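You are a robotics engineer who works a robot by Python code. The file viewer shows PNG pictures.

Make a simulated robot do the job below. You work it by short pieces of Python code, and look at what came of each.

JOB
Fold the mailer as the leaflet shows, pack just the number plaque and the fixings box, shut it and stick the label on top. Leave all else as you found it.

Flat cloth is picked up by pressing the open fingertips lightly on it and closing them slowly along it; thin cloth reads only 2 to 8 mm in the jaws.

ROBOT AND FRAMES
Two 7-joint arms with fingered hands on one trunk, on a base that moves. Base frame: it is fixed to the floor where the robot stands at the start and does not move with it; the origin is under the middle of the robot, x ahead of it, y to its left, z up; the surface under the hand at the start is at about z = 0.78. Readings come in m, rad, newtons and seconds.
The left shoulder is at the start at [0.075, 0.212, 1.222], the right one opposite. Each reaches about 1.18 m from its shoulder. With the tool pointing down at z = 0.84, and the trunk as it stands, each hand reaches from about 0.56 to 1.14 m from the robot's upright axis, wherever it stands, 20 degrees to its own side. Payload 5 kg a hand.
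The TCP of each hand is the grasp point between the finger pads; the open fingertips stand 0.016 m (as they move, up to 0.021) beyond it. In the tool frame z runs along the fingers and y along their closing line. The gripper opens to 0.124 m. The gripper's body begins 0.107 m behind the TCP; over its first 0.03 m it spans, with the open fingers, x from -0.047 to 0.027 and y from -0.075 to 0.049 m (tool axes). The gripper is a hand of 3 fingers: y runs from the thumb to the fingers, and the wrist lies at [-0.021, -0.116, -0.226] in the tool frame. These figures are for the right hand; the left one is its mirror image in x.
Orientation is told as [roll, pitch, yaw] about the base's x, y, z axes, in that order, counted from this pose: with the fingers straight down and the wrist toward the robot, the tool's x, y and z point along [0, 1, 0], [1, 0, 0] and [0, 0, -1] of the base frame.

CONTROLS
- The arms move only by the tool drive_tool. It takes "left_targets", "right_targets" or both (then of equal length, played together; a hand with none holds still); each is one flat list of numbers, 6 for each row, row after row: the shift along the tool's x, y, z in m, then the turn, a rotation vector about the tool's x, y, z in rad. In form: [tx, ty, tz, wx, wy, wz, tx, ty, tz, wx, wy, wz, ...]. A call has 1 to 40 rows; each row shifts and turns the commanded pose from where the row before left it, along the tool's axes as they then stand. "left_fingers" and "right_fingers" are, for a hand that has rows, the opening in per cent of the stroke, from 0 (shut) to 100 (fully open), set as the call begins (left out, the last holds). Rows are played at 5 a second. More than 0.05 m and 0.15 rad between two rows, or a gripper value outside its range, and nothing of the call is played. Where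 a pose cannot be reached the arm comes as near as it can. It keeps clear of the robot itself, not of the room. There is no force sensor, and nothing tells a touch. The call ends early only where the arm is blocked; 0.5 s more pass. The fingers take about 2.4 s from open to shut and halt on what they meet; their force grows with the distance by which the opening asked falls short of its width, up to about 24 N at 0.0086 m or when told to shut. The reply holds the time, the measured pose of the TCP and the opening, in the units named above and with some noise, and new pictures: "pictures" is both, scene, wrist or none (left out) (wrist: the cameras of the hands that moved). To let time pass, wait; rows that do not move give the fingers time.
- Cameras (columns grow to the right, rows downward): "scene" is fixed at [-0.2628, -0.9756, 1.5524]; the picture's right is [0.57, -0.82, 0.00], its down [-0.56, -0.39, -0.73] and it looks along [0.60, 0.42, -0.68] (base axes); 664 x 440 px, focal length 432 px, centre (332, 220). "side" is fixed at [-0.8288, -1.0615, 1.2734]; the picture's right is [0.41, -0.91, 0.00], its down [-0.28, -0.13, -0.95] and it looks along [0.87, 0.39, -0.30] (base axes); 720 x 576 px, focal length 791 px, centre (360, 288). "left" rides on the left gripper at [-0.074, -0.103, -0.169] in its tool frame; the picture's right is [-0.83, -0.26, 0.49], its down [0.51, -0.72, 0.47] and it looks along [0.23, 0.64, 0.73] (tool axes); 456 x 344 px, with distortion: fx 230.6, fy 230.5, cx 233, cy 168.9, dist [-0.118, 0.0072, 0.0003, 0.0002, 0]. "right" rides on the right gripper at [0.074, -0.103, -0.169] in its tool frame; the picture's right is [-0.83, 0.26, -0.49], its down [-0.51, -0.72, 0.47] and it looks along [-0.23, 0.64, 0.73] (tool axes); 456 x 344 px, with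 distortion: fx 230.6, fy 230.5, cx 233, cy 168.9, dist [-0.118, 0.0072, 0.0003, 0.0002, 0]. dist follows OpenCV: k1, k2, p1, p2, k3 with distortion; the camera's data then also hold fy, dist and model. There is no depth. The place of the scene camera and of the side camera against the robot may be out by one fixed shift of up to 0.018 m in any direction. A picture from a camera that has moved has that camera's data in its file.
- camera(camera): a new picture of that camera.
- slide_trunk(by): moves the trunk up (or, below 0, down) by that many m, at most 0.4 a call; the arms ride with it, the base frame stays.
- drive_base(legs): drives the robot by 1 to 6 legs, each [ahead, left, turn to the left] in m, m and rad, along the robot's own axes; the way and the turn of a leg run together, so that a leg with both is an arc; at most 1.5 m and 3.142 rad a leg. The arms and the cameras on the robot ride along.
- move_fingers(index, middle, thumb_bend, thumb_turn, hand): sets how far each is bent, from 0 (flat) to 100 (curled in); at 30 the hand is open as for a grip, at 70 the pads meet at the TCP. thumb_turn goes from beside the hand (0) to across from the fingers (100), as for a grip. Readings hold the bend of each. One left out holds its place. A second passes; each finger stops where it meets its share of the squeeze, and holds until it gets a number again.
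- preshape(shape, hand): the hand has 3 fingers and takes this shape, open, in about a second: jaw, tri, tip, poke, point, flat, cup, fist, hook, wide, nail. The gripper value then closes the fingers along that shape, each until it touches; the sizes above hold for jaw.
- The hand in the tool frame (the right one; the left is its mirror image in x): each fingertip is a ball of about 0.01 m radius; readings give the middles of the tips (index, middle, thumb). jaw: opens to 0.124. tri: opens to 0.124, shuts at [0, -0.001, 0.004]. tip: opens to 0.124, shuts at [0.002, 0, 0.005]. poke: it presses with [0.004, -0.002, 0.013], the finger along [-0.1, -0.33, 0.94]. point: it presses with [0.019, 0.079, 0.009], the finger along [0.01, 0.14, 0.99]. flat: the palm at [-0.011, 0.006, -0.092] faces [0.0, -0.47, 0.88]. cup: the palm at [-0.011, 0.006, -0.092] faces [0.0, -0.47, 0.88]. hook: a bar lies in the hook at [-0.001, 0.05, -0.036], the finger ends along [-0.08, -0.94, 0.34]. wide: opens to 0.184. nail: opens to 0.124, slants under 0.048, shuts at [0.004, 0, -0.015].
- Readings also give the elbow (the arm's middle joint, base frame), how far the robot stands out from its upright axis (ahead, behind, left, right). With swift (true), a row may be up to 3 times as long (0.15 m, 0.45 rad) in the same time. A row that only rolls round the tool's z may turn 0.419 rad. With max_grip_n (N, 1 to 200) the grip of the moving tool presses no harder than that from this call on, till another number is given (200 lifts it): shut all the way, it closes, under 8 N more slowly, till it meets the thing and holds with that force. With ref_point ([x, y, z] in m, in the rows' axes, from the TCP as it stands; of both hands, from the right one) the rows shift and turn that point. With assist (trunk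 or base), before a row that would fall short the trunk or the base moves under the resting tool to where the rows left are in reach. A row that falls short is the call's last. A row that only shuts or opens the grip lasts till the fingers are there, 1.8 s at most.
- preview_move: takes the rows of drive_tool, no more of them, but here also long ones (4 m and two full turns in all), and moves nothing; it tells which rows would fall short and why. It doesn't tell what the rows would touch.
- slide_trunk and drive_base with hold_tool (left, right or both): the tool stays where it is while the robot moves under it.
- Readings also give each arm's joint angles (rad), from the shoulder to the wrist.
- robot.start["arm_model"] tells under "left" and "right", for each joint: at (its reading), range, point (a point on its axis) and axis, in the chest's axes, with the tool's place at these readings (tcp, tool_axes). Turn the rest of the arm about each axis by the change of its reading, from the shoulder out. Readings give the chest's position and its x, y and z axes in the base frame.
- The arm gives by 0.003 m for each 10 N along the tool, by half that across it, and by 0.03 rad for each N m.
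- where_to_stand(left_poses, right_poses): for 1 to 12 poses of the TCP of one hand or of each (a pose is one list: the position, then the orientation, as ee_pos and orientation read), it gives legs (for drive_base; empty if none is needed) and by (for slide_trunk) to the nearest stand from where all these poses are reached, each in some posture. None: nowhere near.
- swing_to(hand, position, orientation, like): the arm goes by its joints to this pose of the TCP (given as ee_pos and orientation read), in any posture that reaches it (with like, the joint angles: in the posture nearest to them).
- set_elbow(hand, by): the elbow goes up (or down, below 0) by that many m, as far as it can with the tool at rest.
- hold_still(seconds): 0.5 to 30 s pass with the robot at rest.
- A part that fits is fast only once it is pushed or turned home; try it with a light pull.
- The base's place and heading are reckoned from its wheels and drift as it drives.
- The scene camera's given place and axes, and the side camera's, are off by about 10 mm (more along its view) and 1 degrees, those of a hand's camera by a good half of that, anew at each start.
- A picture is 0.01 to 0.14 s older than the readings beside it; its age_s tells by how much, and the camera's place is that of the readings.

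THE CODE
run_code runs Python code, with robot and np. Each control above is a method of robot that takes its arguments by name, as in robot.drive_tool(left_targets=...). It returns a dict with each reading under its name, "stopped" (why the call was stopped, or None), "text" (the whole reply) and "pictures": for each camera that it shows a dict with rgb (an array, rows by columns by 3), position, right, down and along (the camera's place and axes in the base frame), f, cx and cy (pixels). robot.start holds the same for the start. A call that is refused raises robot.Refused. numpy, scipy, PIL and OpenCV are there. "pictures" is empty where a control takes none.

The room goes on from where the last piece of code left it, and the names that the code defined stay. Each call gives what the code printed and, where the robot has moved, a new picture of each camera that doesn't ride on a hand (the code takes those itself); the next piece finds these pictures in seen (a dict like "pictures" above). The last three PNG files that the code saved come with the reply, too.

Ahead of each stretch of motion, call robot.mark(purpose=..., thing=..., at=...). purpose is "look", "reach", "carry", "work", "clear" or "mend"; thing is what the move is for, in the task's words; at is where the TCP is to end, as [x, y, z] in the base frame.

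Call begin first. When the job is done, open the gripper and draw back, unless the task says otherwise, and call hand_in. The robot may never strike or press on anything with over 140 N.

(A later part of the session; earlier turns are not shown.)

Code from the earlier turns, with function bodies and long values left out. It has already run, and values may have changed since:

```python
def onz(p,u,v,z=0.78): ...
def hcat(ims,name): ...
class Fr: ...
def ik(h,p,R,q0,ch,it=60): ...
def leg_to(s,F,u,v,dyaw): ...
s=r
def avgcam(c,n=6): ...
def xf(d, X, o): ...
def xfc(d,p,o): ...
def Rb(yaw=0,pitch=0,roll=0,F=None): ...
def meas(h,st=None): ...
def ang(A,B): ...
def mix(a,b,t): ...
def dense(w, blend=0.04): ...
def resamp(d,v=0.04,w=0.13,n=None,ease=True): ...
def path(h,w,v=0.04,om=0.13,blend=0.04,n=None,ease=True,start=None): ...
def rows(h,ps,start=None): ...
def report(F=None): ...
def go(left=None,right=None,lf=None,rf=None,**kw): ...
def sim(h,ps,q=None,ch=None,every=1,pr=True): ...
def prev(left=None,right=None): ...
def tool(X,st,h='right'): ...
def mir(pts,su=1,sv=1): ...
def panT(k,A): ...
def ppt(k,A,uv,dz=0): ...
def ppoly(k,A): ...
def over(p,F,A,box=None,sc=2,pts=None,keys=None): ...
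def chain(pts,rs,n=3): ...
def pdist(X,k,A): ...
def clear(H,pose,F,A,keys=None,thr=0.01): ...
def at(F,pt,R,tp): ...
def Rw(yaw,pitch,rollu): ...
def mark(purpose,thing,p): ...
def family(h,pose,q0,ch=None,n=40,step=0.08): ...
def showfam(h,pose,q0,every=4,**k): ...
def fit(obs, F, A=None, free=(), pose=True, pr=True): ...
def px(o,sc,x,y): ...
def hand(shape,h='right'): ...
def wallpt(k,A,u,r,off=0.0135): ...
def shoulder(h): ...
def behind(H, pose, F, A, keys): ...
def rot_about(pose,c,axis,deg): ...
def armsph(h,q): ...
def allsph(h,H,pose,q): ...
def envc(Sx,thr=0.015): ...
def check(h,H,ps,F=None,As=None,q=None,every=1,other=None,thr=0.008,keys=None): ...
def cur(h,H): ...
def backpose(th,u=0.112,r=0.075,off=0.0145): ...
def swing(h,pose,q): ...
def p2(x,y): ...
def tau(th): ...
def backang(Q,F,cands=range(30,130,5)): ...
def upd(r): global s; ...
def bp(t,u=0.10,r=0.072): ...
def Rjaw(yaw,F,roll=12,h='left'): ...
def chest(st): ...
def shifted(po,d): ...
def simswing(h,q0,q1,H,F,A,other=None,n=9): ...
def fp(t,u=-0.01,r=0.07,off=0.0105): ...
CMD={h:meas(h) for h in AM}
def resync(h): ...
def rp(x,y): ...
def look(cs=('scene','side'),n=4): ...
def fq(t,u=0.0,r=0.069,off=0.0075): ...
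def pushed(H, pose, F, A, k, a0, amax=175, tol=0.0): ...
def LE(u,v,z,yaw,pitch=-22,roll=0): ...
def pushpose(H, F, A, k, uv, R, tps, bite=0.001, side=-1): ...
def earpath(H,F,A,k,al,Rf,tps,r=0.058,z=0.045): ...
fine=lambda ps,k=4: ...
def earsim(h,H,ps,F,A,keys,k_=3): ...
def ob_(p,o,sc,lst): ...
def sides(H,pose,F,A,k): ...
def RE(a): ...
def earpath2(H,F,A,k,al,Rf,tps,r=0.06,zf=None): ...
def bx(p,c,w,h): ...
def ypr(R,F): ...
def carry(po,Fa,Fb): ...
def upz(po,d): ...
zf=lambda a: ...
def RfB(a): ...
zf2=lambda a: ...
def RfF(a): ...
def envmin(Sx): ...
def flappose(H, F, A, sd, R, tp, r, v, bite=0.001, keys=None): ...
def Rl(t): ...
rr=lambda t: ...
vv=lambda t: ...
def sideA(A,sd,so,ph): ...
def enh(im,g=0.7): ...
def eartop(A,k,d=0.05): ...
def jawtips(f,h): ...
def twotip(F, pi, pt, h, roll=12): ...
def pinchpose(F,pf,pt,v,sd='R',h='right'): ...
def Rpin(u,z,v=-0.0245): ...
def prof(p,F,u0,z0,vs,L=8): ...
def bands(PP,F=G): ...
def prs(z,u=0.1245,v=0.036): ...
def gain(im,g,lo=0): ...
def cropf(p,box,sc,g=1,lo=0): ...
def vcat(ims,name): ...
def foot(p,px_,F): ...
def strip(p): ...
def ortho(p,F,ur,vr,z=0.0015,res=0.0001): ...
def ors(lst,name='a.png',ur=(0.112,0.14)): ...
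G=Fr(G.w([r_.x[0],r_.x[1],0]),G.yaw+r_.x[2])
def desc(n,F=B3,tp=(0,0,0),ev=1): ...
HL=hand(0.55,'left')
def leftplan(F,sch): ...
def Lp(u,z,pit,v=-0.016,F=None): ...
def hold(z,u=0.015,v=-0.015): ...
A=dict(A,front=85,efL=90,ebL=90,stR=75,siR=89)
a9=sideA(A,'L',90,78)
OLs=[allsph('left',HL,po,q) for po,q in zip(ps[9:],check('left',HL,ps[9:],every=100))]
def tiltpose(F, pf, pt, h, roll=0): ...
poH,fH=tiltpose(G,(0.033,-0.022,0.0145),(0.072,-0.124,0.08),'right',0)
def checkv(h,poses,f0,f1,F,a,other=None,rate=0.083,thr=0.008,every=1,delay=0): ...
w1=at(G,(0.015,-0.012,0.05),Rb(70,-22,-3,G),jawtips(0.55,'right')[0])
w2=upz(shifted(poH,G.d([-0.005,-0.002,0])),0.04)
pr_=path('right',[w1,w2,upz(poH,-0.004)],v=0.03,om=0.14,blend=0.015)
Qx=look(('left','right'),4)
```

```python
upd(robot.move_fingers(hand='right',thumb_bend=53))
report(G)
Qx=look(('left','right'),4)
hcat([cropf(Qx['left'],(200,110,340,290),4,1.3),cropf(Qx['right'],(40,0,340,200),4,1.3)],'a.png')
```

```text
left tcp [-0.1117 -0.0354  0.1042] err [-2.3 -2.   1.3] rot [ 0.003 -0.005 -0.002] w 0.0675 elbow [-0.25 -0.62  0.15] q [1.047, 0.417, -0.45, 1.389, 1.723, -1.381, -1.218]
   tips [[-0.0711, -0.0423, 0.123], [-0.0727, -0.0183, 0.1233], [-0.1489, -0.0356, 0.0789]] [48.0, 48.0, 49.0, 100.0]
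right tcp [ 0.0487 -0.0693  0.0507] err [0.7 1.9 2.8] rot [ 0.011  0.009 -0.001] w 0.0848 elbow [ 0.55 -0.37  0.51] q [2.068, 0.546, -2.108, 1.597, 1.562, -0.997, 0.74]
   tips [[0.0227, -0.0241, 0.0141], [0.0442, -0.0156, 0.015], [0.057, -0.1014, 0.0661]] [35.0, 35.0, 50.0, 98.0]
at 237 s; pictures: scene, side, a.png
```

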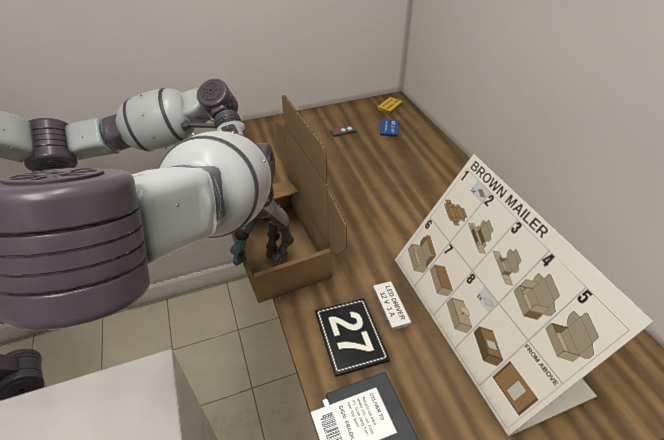

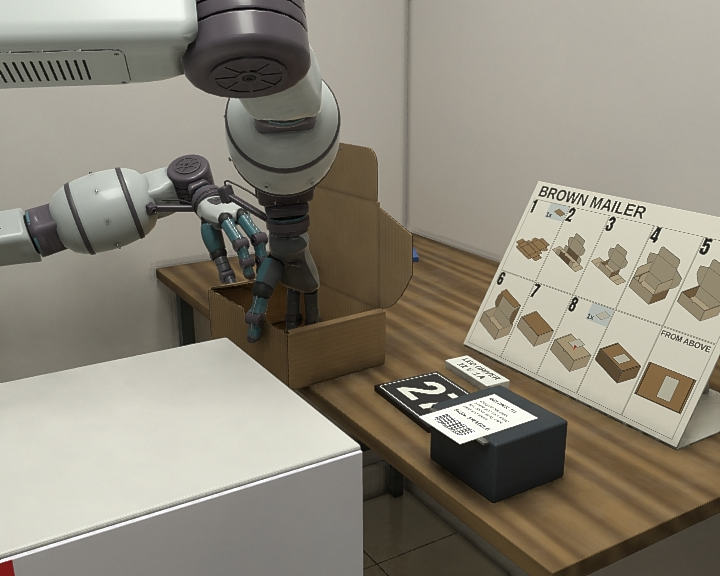

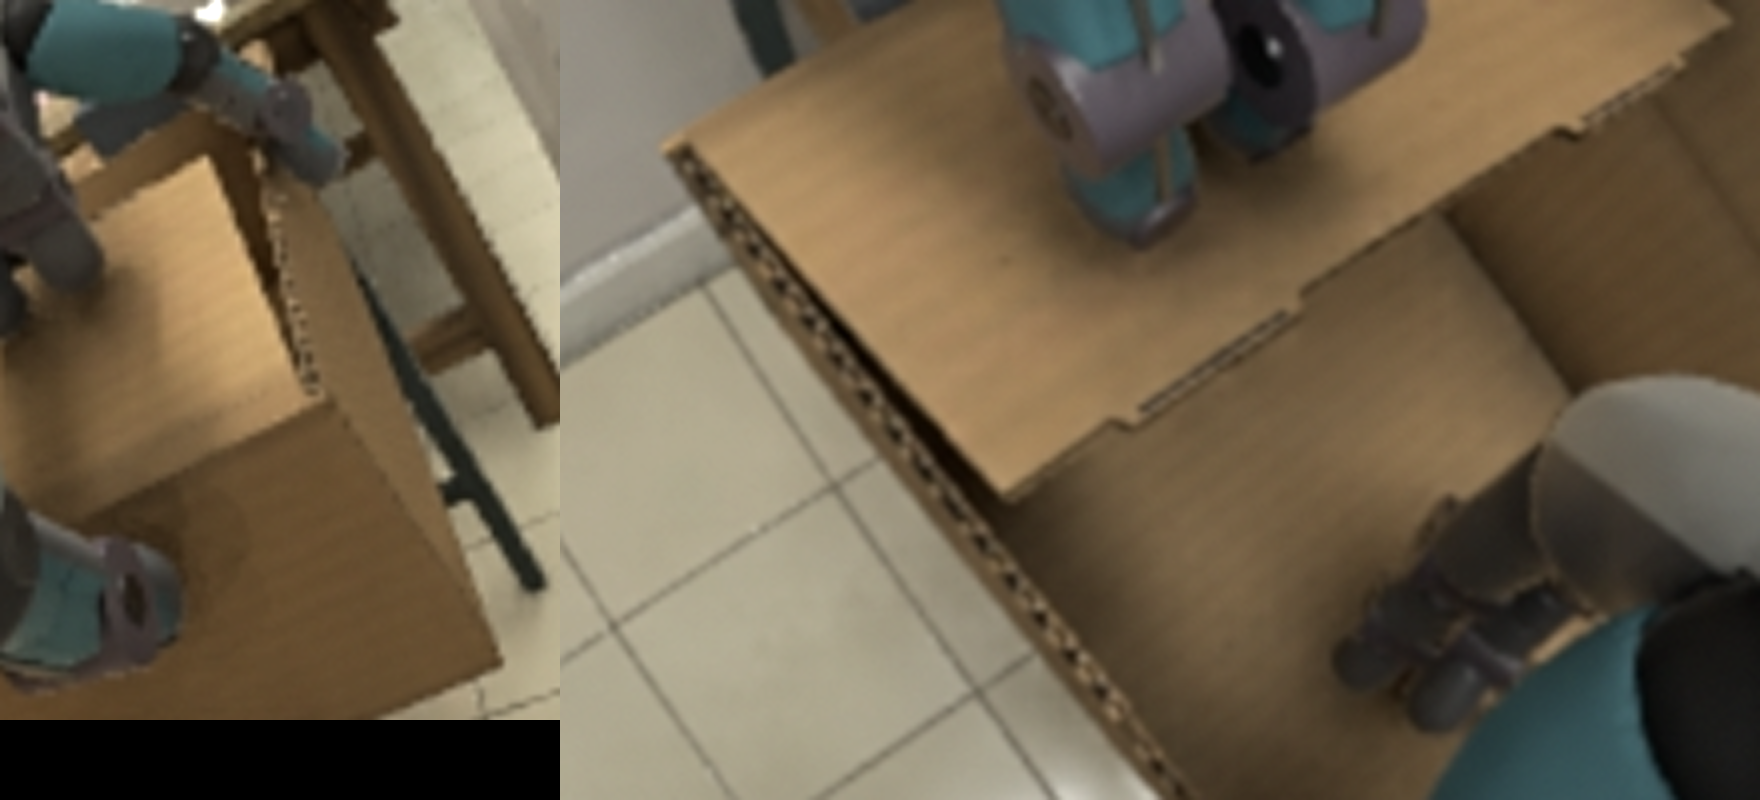

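```python
p=Qx['right'];print(G.l(p['position']))
def onF(p,xy,z,F): return F.l(onz(p,xy[0],xy[1],0.78+z)).round(4)
for x,y,z in [(1100,690,0.087),(800,290,0.087),(700,170,0.087),(667,148,0.088),(700,145,0.092),(1008,495,0.11),(1730,18,0.11)]:
    print(onF(p,px((40,0),4,x-560,y),z,G))
```

```text
[-0.01748719 -0.09659493  0.24589706]
[-0.0155 -0.0885  0.087 ]
[-0.0985 -0.0857  0.087 ]
[-0.1263 -0.0868  0.087 ]
[-0.1325 -0.0891  0.088 ]
[-0.1268 -0.0847  0.092 ]
[-0.0457 -0.0822  0.11  ]
[-0.0459  0.0927  0.11  ]
at 237 s; pictures: none, as the robot has not moved
```

```python
upd(robot.move_fingers(hand='right',thumb_bend=50.5))
pl=path('left',[Lp(-0.0665,0.111,29),Lp(-0.0635,0.099,26),Lp(-0.061,0.086,21),Lp(-0.059,0.073,16),Lp(-0.058,0.06,10)],v=0.014,om=0.08,blend=0.008)
OR=cur('right',hand(0.85,'right'))
_=check('left',HL,pl,other=OR,every=3)
mark('work','left inner wall of the mailer',pl[-1][0])
go(left=pl)
report(G)
Qy=look(('left','right','side'),8)
hcat([cropf(Qy['left'],(120,110,340,344),3.5,1.3),cropf(Qy['right'],(40,0,340,200),4,1.5)],'a.png')
hcat([cropf(Qy['side'],(195,265,305,345),12,2.2)],'b.png')
```

```text
0  m0.63 q [ 1.1  0.4 -0.5  1.4  1.7 -1.4 -1.2] el [-0.25 -0.62  0.16] {}
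3  m0.64 q [ 1.1  0.4 -0.6  1.4  1.5 -1.4 -1.1] el [-0.25 -0.6   0.17] {}
6  m0.62 q [ 1.1  0.4 -0.6  1.4  1.4 -1.4 -1. ] el [-0.25 -0.59  0.18] {'other': (35, 3, 10)}
left tcp [-0.103  -0.0343  0.0581] err [-1.3 -0.7  0.8] rot [ 0.007 -0.003 -0.005] w 0.0676 elbow [-0.26 -0.59  0.18] q [1.138, 0.435, -0.653, 1.426, 1.447, -1.381, -1.054]
   tips [[-0.0583, -0.0412, 0.0611], [-0.0594, -0.0184, 0.0614], [-0.1468, -0.0345, 0.0479]] [48.0, 47.0, 49.0, 100.0]
right tcp [ 0.0476 -0.0692  0.05  ] err [-0.4  2.1  2.1] rot [ 0.011  0.01  -0.001] w 0.0897 elbow [ 0.55 -0.38  0.51] q [2.065, 0.545, -2.108, 1.593, 1.562, -0.995, 0.737]
   tips [[0.0226, -0.025, 0.0122], [0.0431, -0.0154, 0.0143], [0.0595, -0.1061, 0.0684]] [35.0, 35.0, 47.0, 99.0]
at 240 s; pictures: scene, side, a.png, b.png
```

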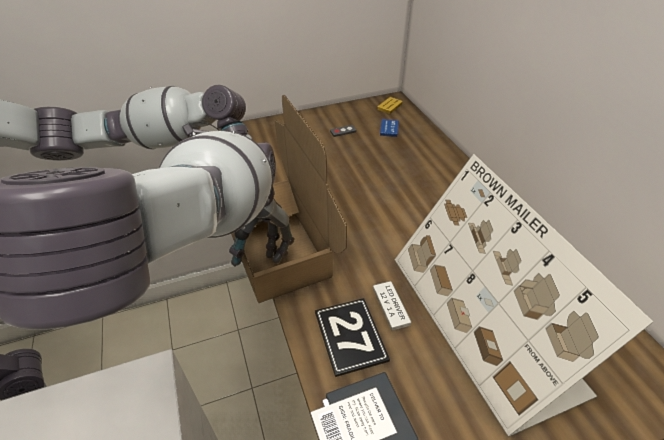

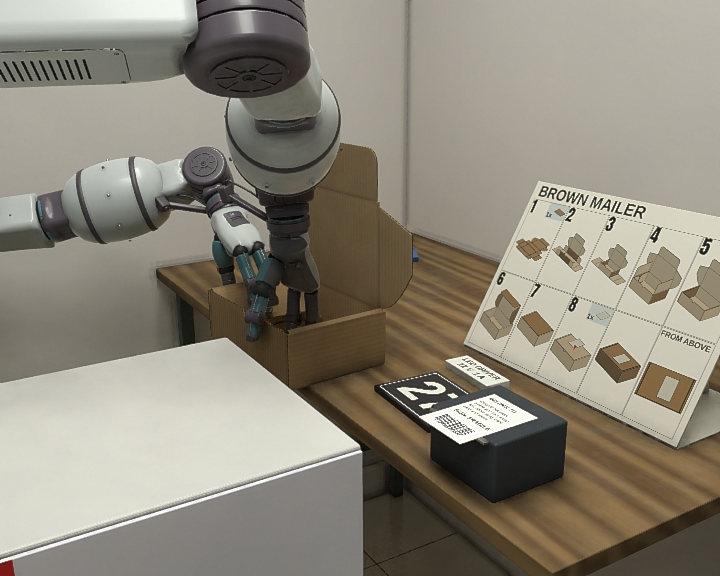

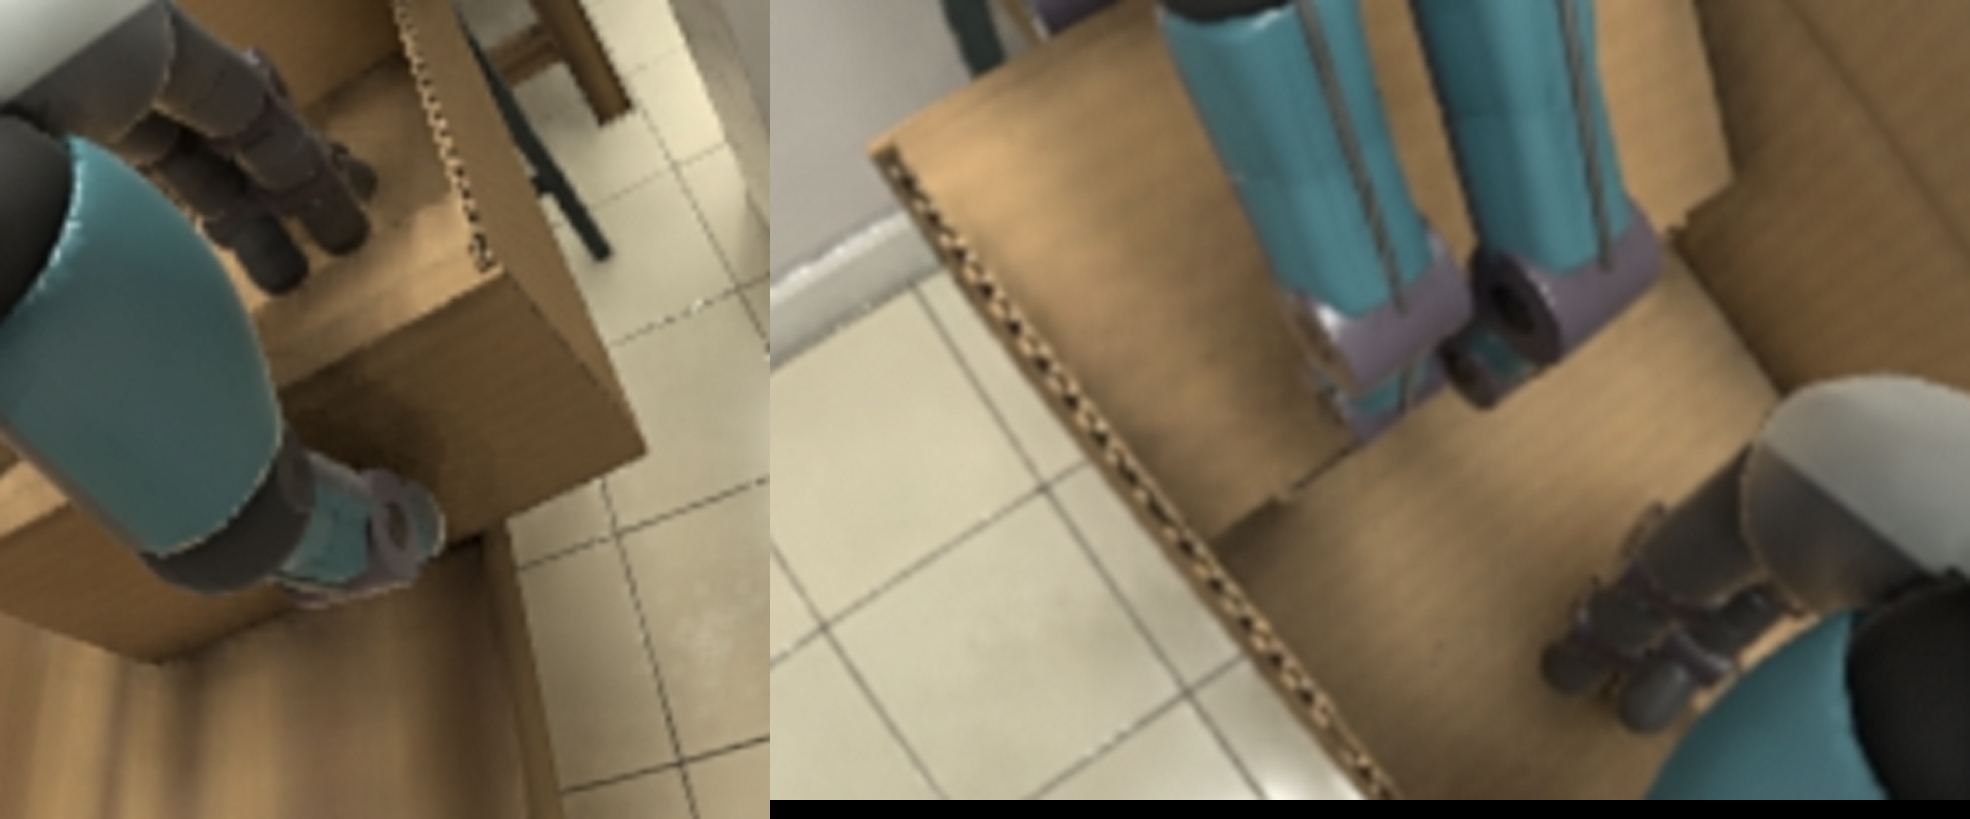

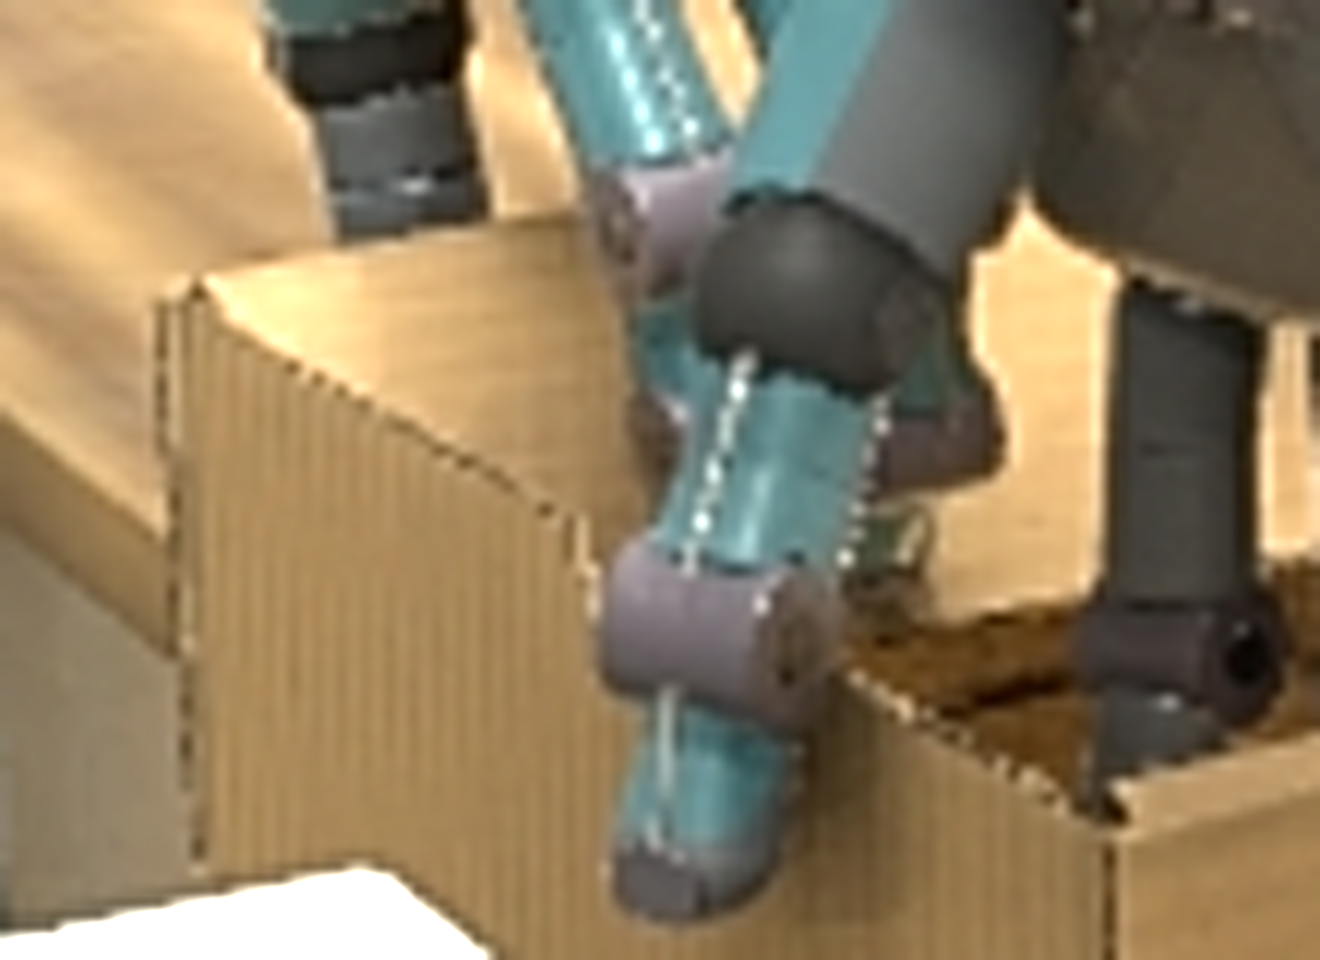

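```python
RpL=Rb(-89,-1,15,G)
def Lpin(u,z,v=-0.034): return at(G,(u,v,z),RpL,(0,0,0.004))
mid1=mix(CMD['left'],Lpin(-0.121,0.034),0.5);mid1=upz(mid1,-0.003)
pl=path('left',[mid1,Lpin(-0.121,0.034)],n=5,ease=False)
_=checkv('left',pl,0.55,0.25,G,sideA(dict(A,front=90),'L',90,160),OR,thr=0.006)
check('left',hand(0.08,'left'),[Lpin(-0.133,0.027)],G,dict(A,front=90,soL=90,stL=90,siL=90),other=OR)
```

```text
0 f0.47 0  m0.65 q [ 1.1  0.4 -0.7  1.5  1.4 -1.4 -1. ] el [-0.26 -0.6   0.18] {'efL': (1, 26, 'out'), 'soL': (-1, 26, 'out'), 'stL': (6, 25, 'in')}
1 f0.38 0  m0.68 q [ 1.1  0.5 -0.7  1.5  1.3 -1.3 -1. ] el [-0.27 -0.6   0.18] {'efL': (0, 29, 'out'), 'soL': (-2, 29, 'out'), 'stL': (6, 24, 'out')}
2 f0.30 0  m0.70 q [ 1.1  0.5 -0.7  1.5  1.3 -1.3 -1. ] el [-0.27 -0.61  0.18] {'efL': (-1, 29, 'out'), 'soL': (-3, 29, 'out'), 'stL': (6, 24, 'in')}
3 f0.25 0  m0.73 q [ 1.1  0.5 -0.7  1.6  1.2 -1.3 -1. ] el [-0.28 -0.61  0.18] {'efL': (0, 29, 'out'), 'soL': (-2, 29, 'out'), 'siL': (-2, 19, 'out')}
4 f0.25 0  m0.75 q [ 1.1  0.5 -0.7  1.6  1.2 -1.3 -1. ] el [-0.28 -0.62  0.18] {'efL': (4, 26, 'out'), 'soL': (2, 26, 'out'), 'siL': (-7, 19, 'out')}
0  m0.76 q [ 1.1  0.5 -0.7  1.6  1.2 -1.2 -1.1] el [-0.29 -0.63  0.18] {'table': (14, 19), 'efL': (2, 9, 'in'), 'soL': (4, 9, 'in'), 'siL': (-7, 9, 'out')}
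at 240 s; pictures: none, as the robot has not moved
```

```python
mid1=shifted(mid1,G.d([-0.003,0,0]))
pl=path('left',[mid1,Lpin(-0.1215,0.033)],n=5,ease=False)
mark('work','left inner wall of the mailer',pl[-1][0])
go(left=pl,lf=25)
report(G)
Qy=look(('left','right','side'),8)
hcat([cropf(Qy['left'],(120,110,340,344),3.5,1.5),cropf(Qy['right'],(40,0,340,200),4,1.9)],'a.png')
hcat([cropf(Qy['side'],(195,265,305,345),12,2.2)],'b.png')
```

```text
left tcp [-0.1225 -0.0355  0.0397] err [-1.1 -0.5  2.8] rot [ 0.002 -0.    -0.003] w 0.0496 elbow [-0.28 -0.62  0.18] q [1.087, 0.51, -0.721, 1.62, 1.185, -1.258, -1.044]
   tips [[-0.0885, -0.0422, 0.032], [-0.0856, -0.0201, 0.039], [-0.1523, -0.0349, 0.0372]] [54.0, 53.0, 55.0, 100.0]
right tcp [ 0.0476 -0.069   0.05  ] err [-0.4  2.2  2.1] rot [ 0.009  0.011 -0.002] w 0.0896 elbow [ 0.55 -0.38  0.51] q [2.065, 0.545, -2.108, 1.593, 1.564, -0.995, 0.737]
   tips [[0.0227, -0.0249, 0.0121], [0.0431, -0.0154, 0.0141], [0.0595, -0.1059, 0.0685]] [35.0, 35.0, 47.0, 99.0]
at 243 s; pictures: scene, side, a.png, b.png
```

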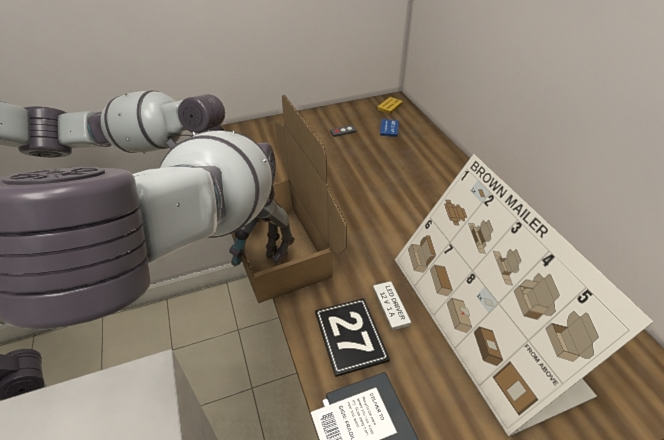

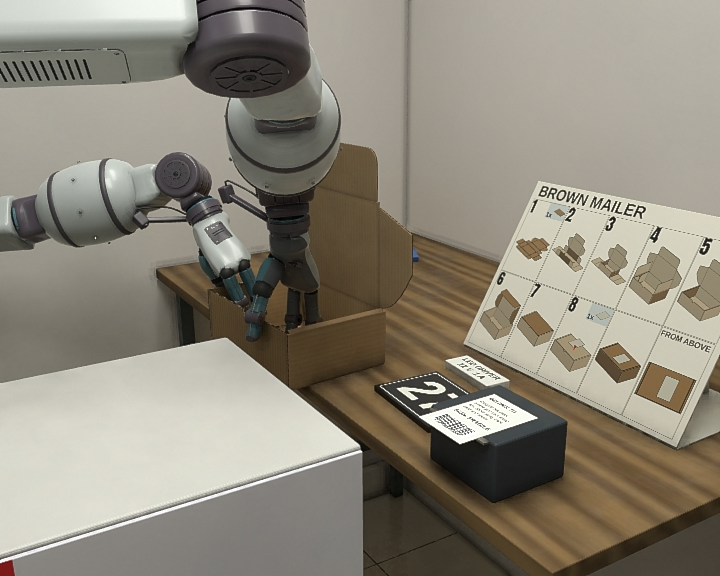

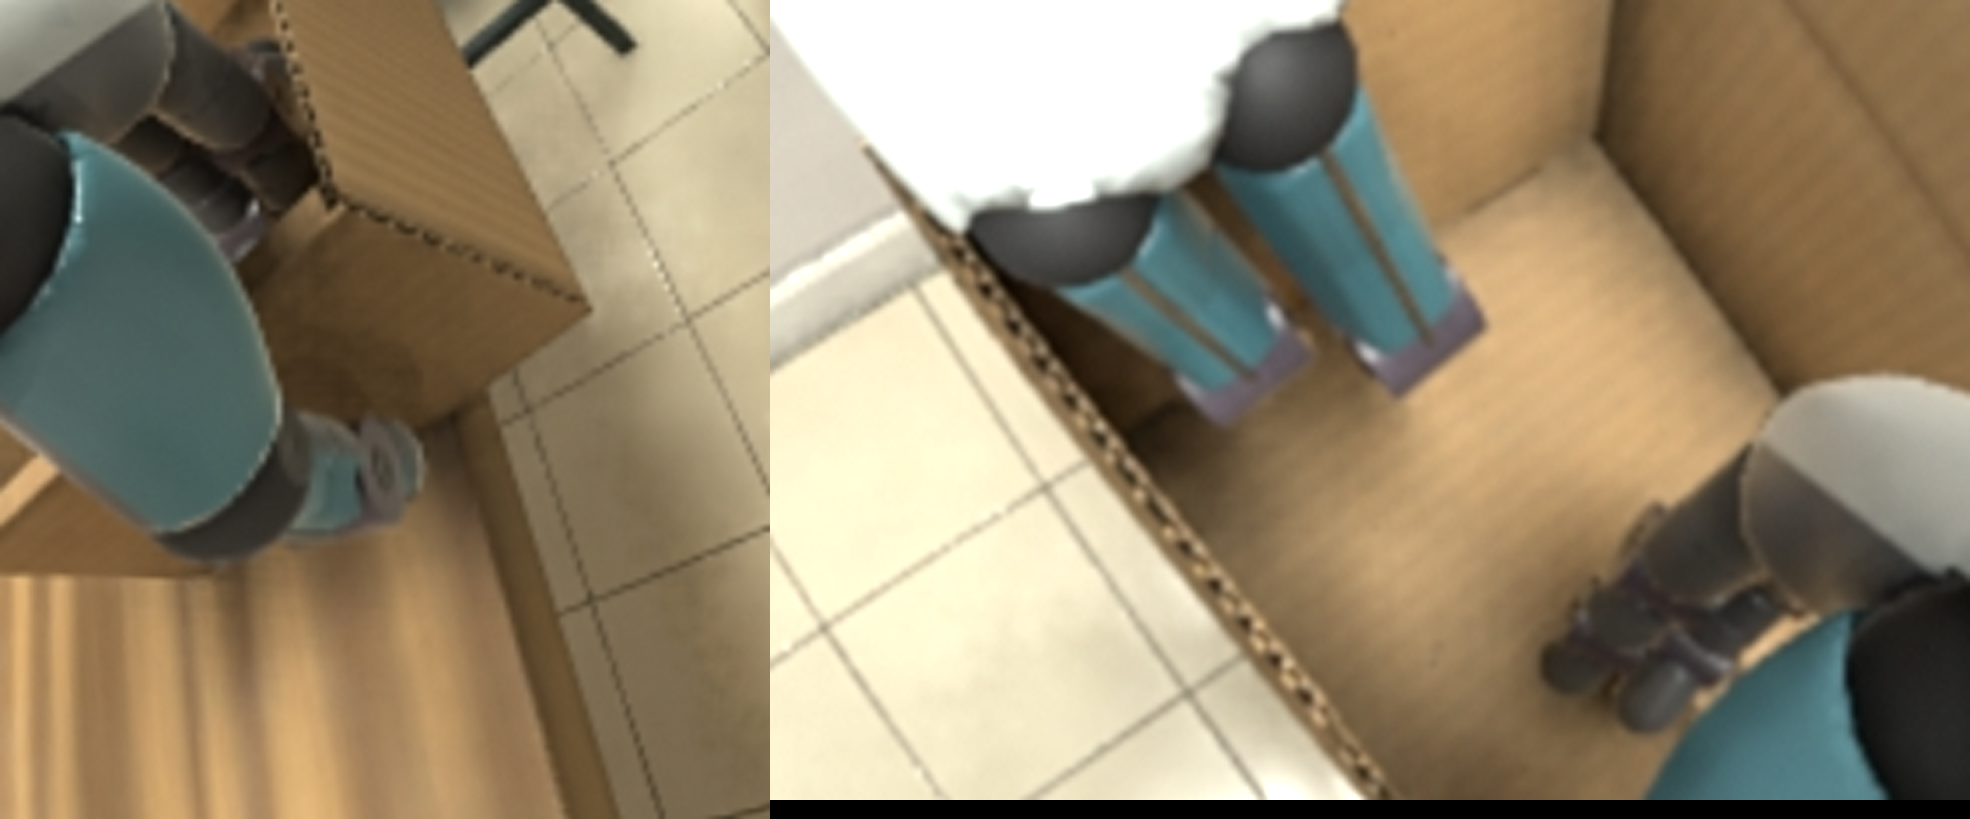

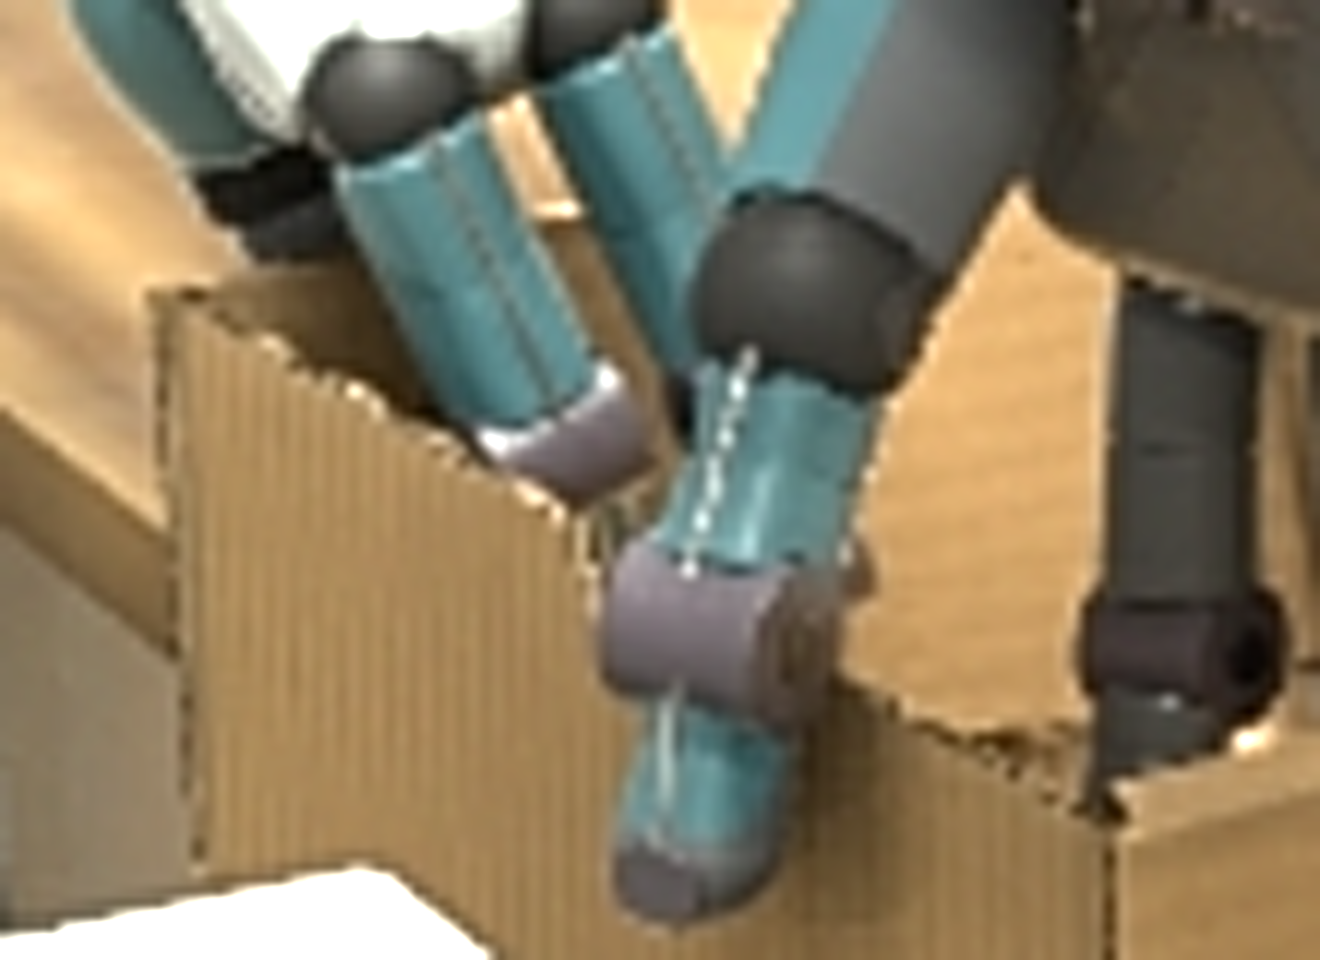

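```python
Qy=look(('left','right'),16);p=Qy['right']
print(onF(p,(245,35),0.003,G),onF(p,px((40,0),4,1130-770,435),0.003,G))
hcat([cropf(p,(195,10,275,75),11,2.0),cropf(Qy['left'],(175,135,245,200),11,2.2)],'a.png')
check('left',hand(0.38,'left'),[meas('left')],G,sideA(dict(A,front=90),'L',90,162),thr=0.008)
```

```text
[-0.0938  0.0819  0.003 ] [-0.0945 -0.0778  0.003 ]
0  m0.75 q [ 1.1  0.5 -0.7  1.6  1.2 -1.3 -1. ] el [-0.28 -0.62  0.18] {'siL': (2, 19, 'out')}
at 244 s; pictures: a.png
```

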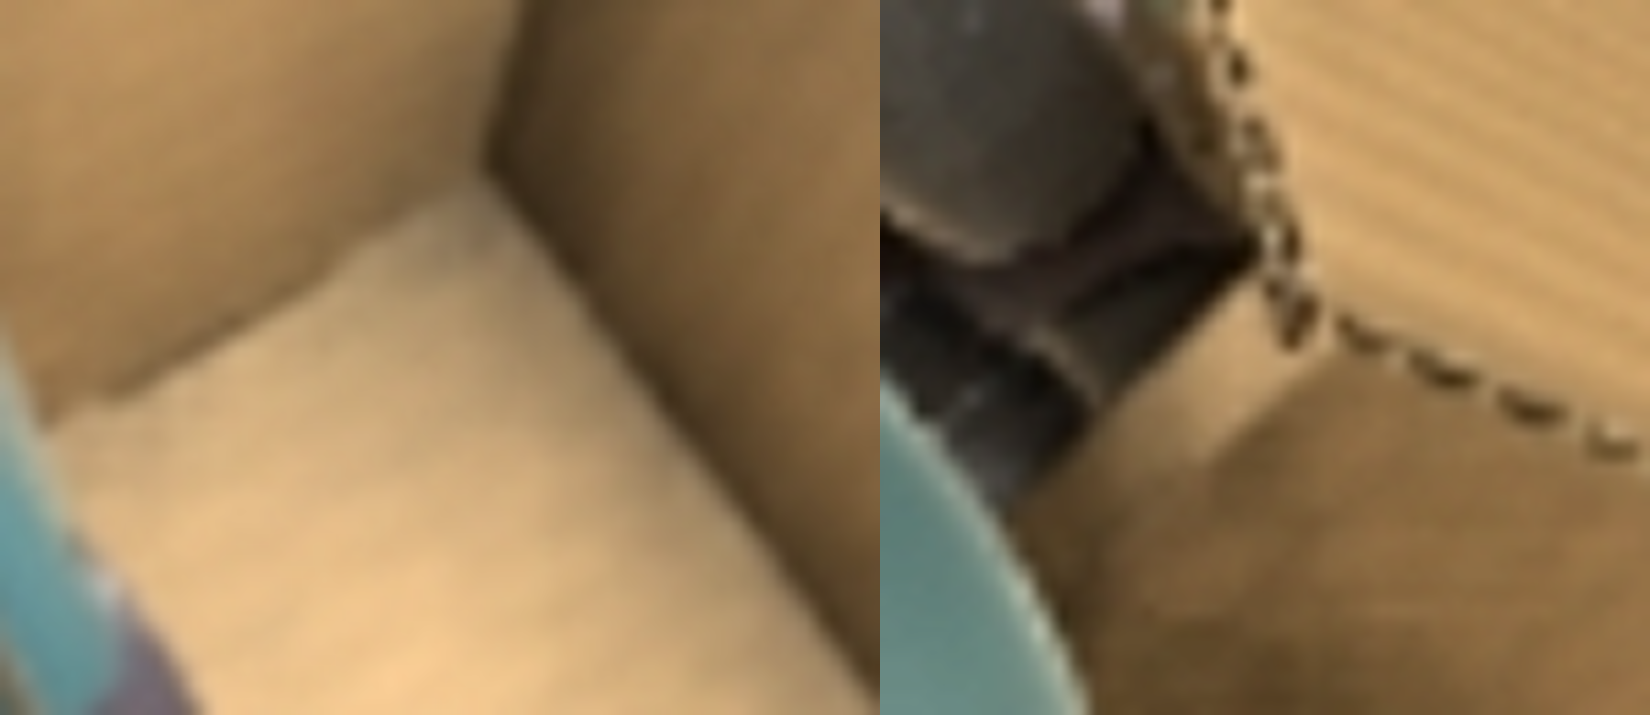

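```python
pl=path('left',[Lpin(-0.1325,0.034)],n=7,ease=False)
mark('work','left inner wall of the mailer',pl[-1][0])
go(left=pl+[pl[-1]]*2,lf=6)
report(G)
Qz=look(('left','right','side'),12);p=Qz['right']
hcat([cropf(p,(185,0,265,65),11,2.0),cropf(Qz['left'],(175,135,245,200),11,2.2)],'a.png')
hcat([cropf(Qz['left'],(120,110,340,344),3.5,1.5),cropf(Qz['right'],(40,0,340,200),4,1.9)],'b.png')
```

```text
left tcp [-0.1314 -0.0356  0.0393] err [ 1.  -0.6  1.4] rot [ 0.003 -0.005 -0.004] w 0.0125 elbow [-0.29 -0.62  0.18] q [1.084, 0.522, -0.712, 1.618, 1.199, -1.258, -1.059]
   tips [[-0.1171, -0.0421, 0.0336], [-0.1152, -0.0196, 0.0387], [-0.1408, -0.0362, 0.0385]] [68.0, 67.0, 67.0, 100.0]
right tcp [ 0.0475 -0.0689  0.05  ] err [-0.5  2.4  2.1] rot [0.01  0.011 0.   ] w 0.09 elbow [ 0.55 -0.38  0.51] q [2.065, 0.545, -2.108, 1.593, 1.562, -0.993, 0.737]
   tips [[0.0225, -0.0247, 0.0122], [0.0429, -0.0152, 0.0142], [0.0595, -0.1058, 0.0684]] [35.0, 35.0, 47.0, 99.0]
at 246 s; pictures: scene, side, a.png, b.png
```

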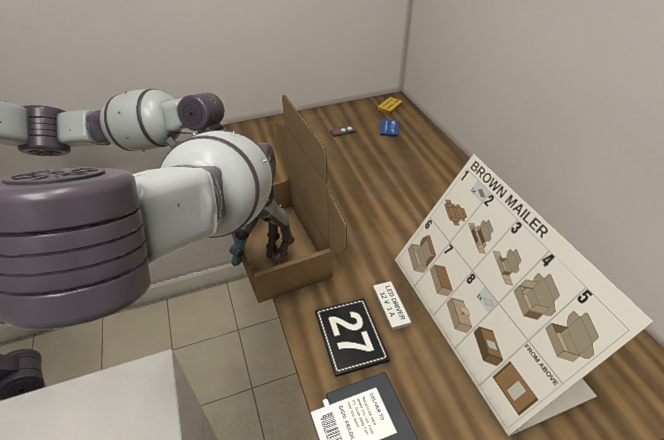

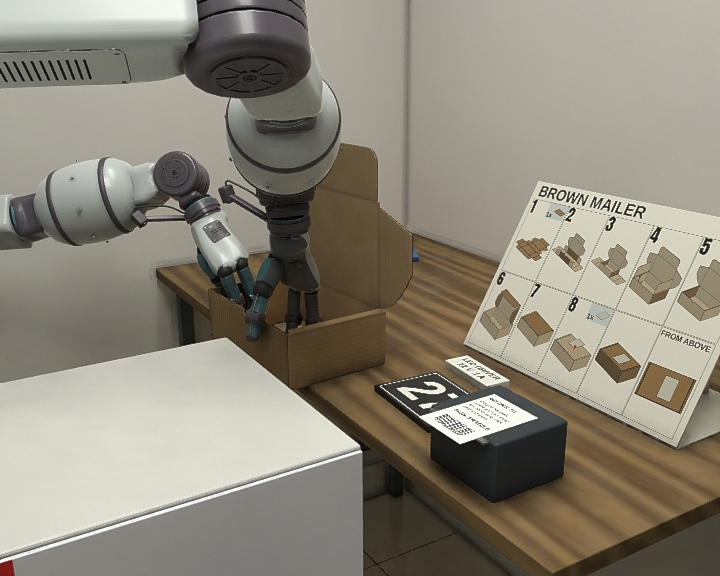

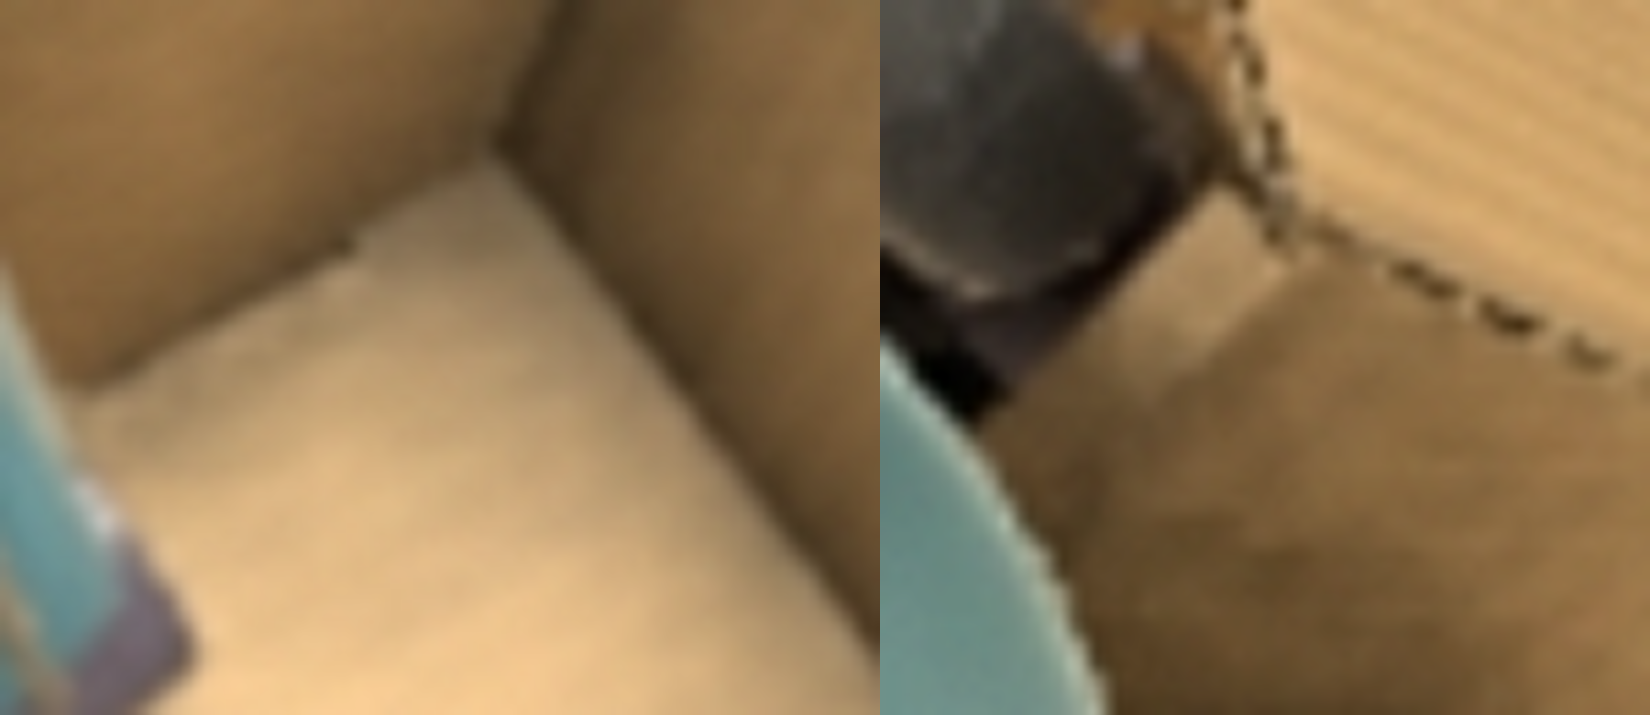

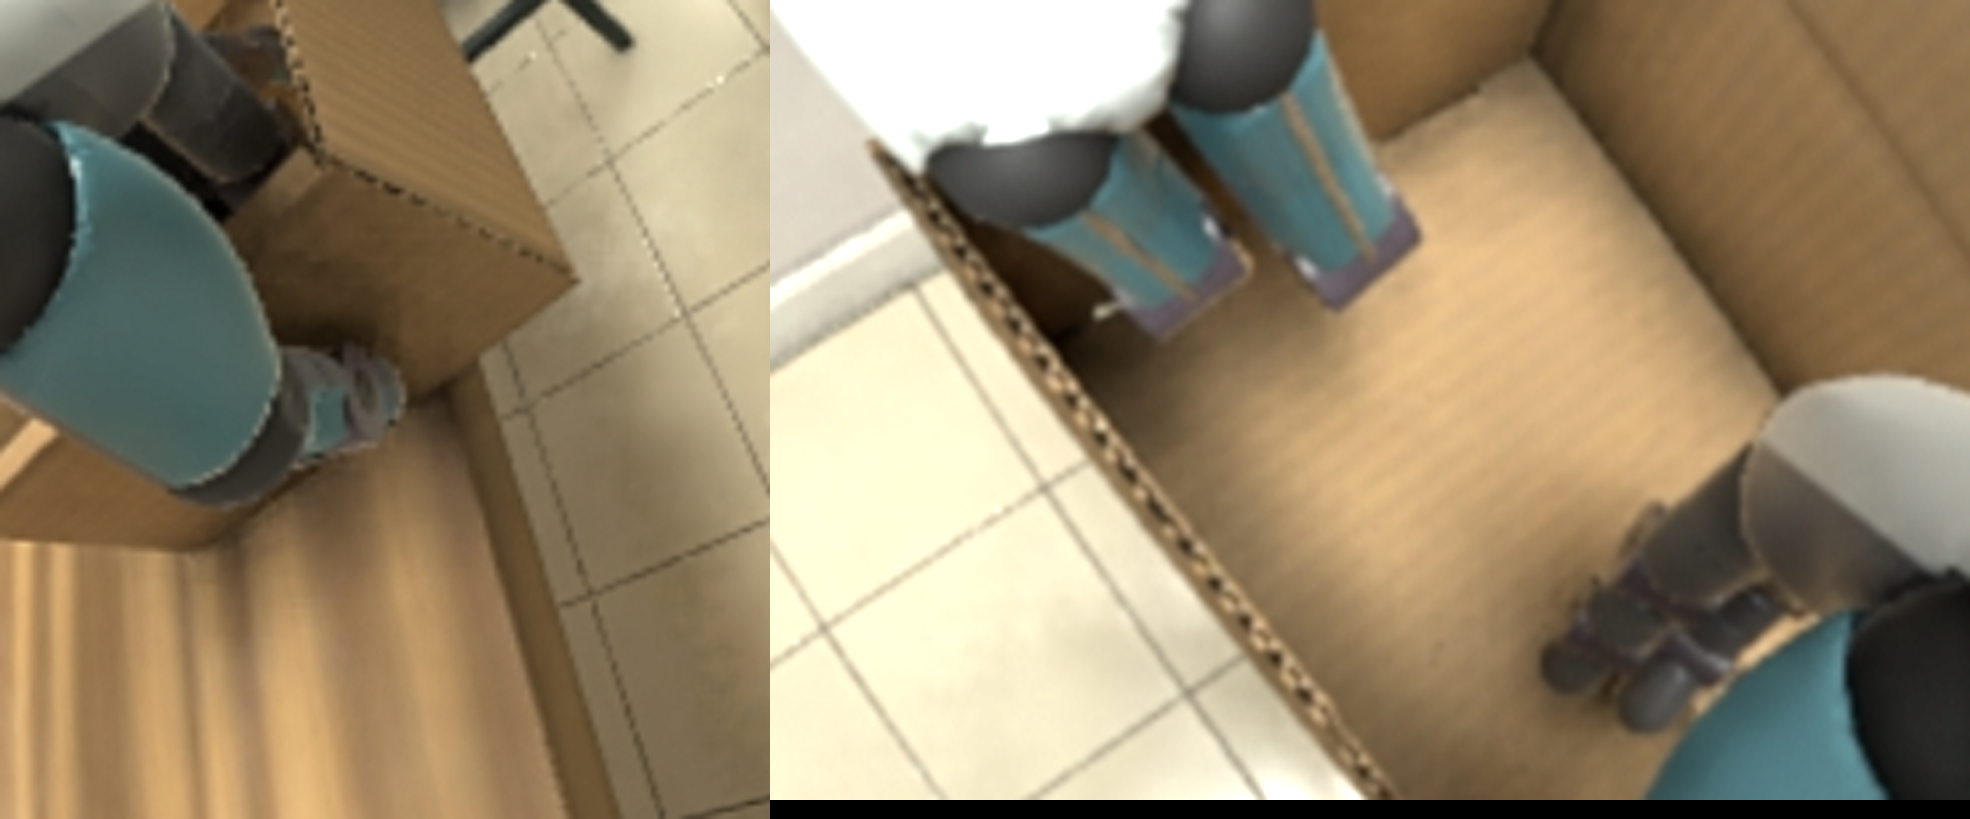

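```python
pl=path('left',[Lpin(-0.1315,0.031)],n=3,ease=False)
go(left=pl+[pl[-1]],lf=11)
report(G)
Qw=look(('left','right'),12);p=Qw['right']
vcat([cropf(x['right'],(100,0,260,100),7,2.2) for x in (Qz,Qw)],'a.png')
hcat([cropf(x['left'],(175,135,245,200),9,2.2) for x in (Qy,Qz,Qw)],'b.png')
```

```text
left tcp [-0.1322 -0.0358  0.0356] err [-0.8 -0.7  0.7] rot [ 0.004 -0.002 -0.004] w 0.0131 elbow [-0.29 -0.62  0.18] q [1.084, 0.52, -0.714, 1.613, 1.197, -1.257, -1.061]
   tips [[-0.1147, -0.042, 0.028], [-0.1152, -0.0191, 0.0345], [-0.1497, -0.0354, 0.0311]] [65.0, 65.0, 66.0, 100.0]
right tcp [ 0.0475 -0.069   0.0501] err [-0.5  2.2  2.2] rot [0.01  0.011 0.   ] w 0.0902 elbow [ 0.55 -0.38  0.51] q [2.065, 0.545, -2.108, 1.593, 1.562, -0.993, 0.737]
   tips [[0.0224, -0.0249, 0.0123], [0.0429, -0.0153, 0.0143], [0.0595, -0.1059, 0.0685]] [35.0, 35.0, 47.0, 99.0]
at 247 s; pictures: scene, side, a.png, b.png
```

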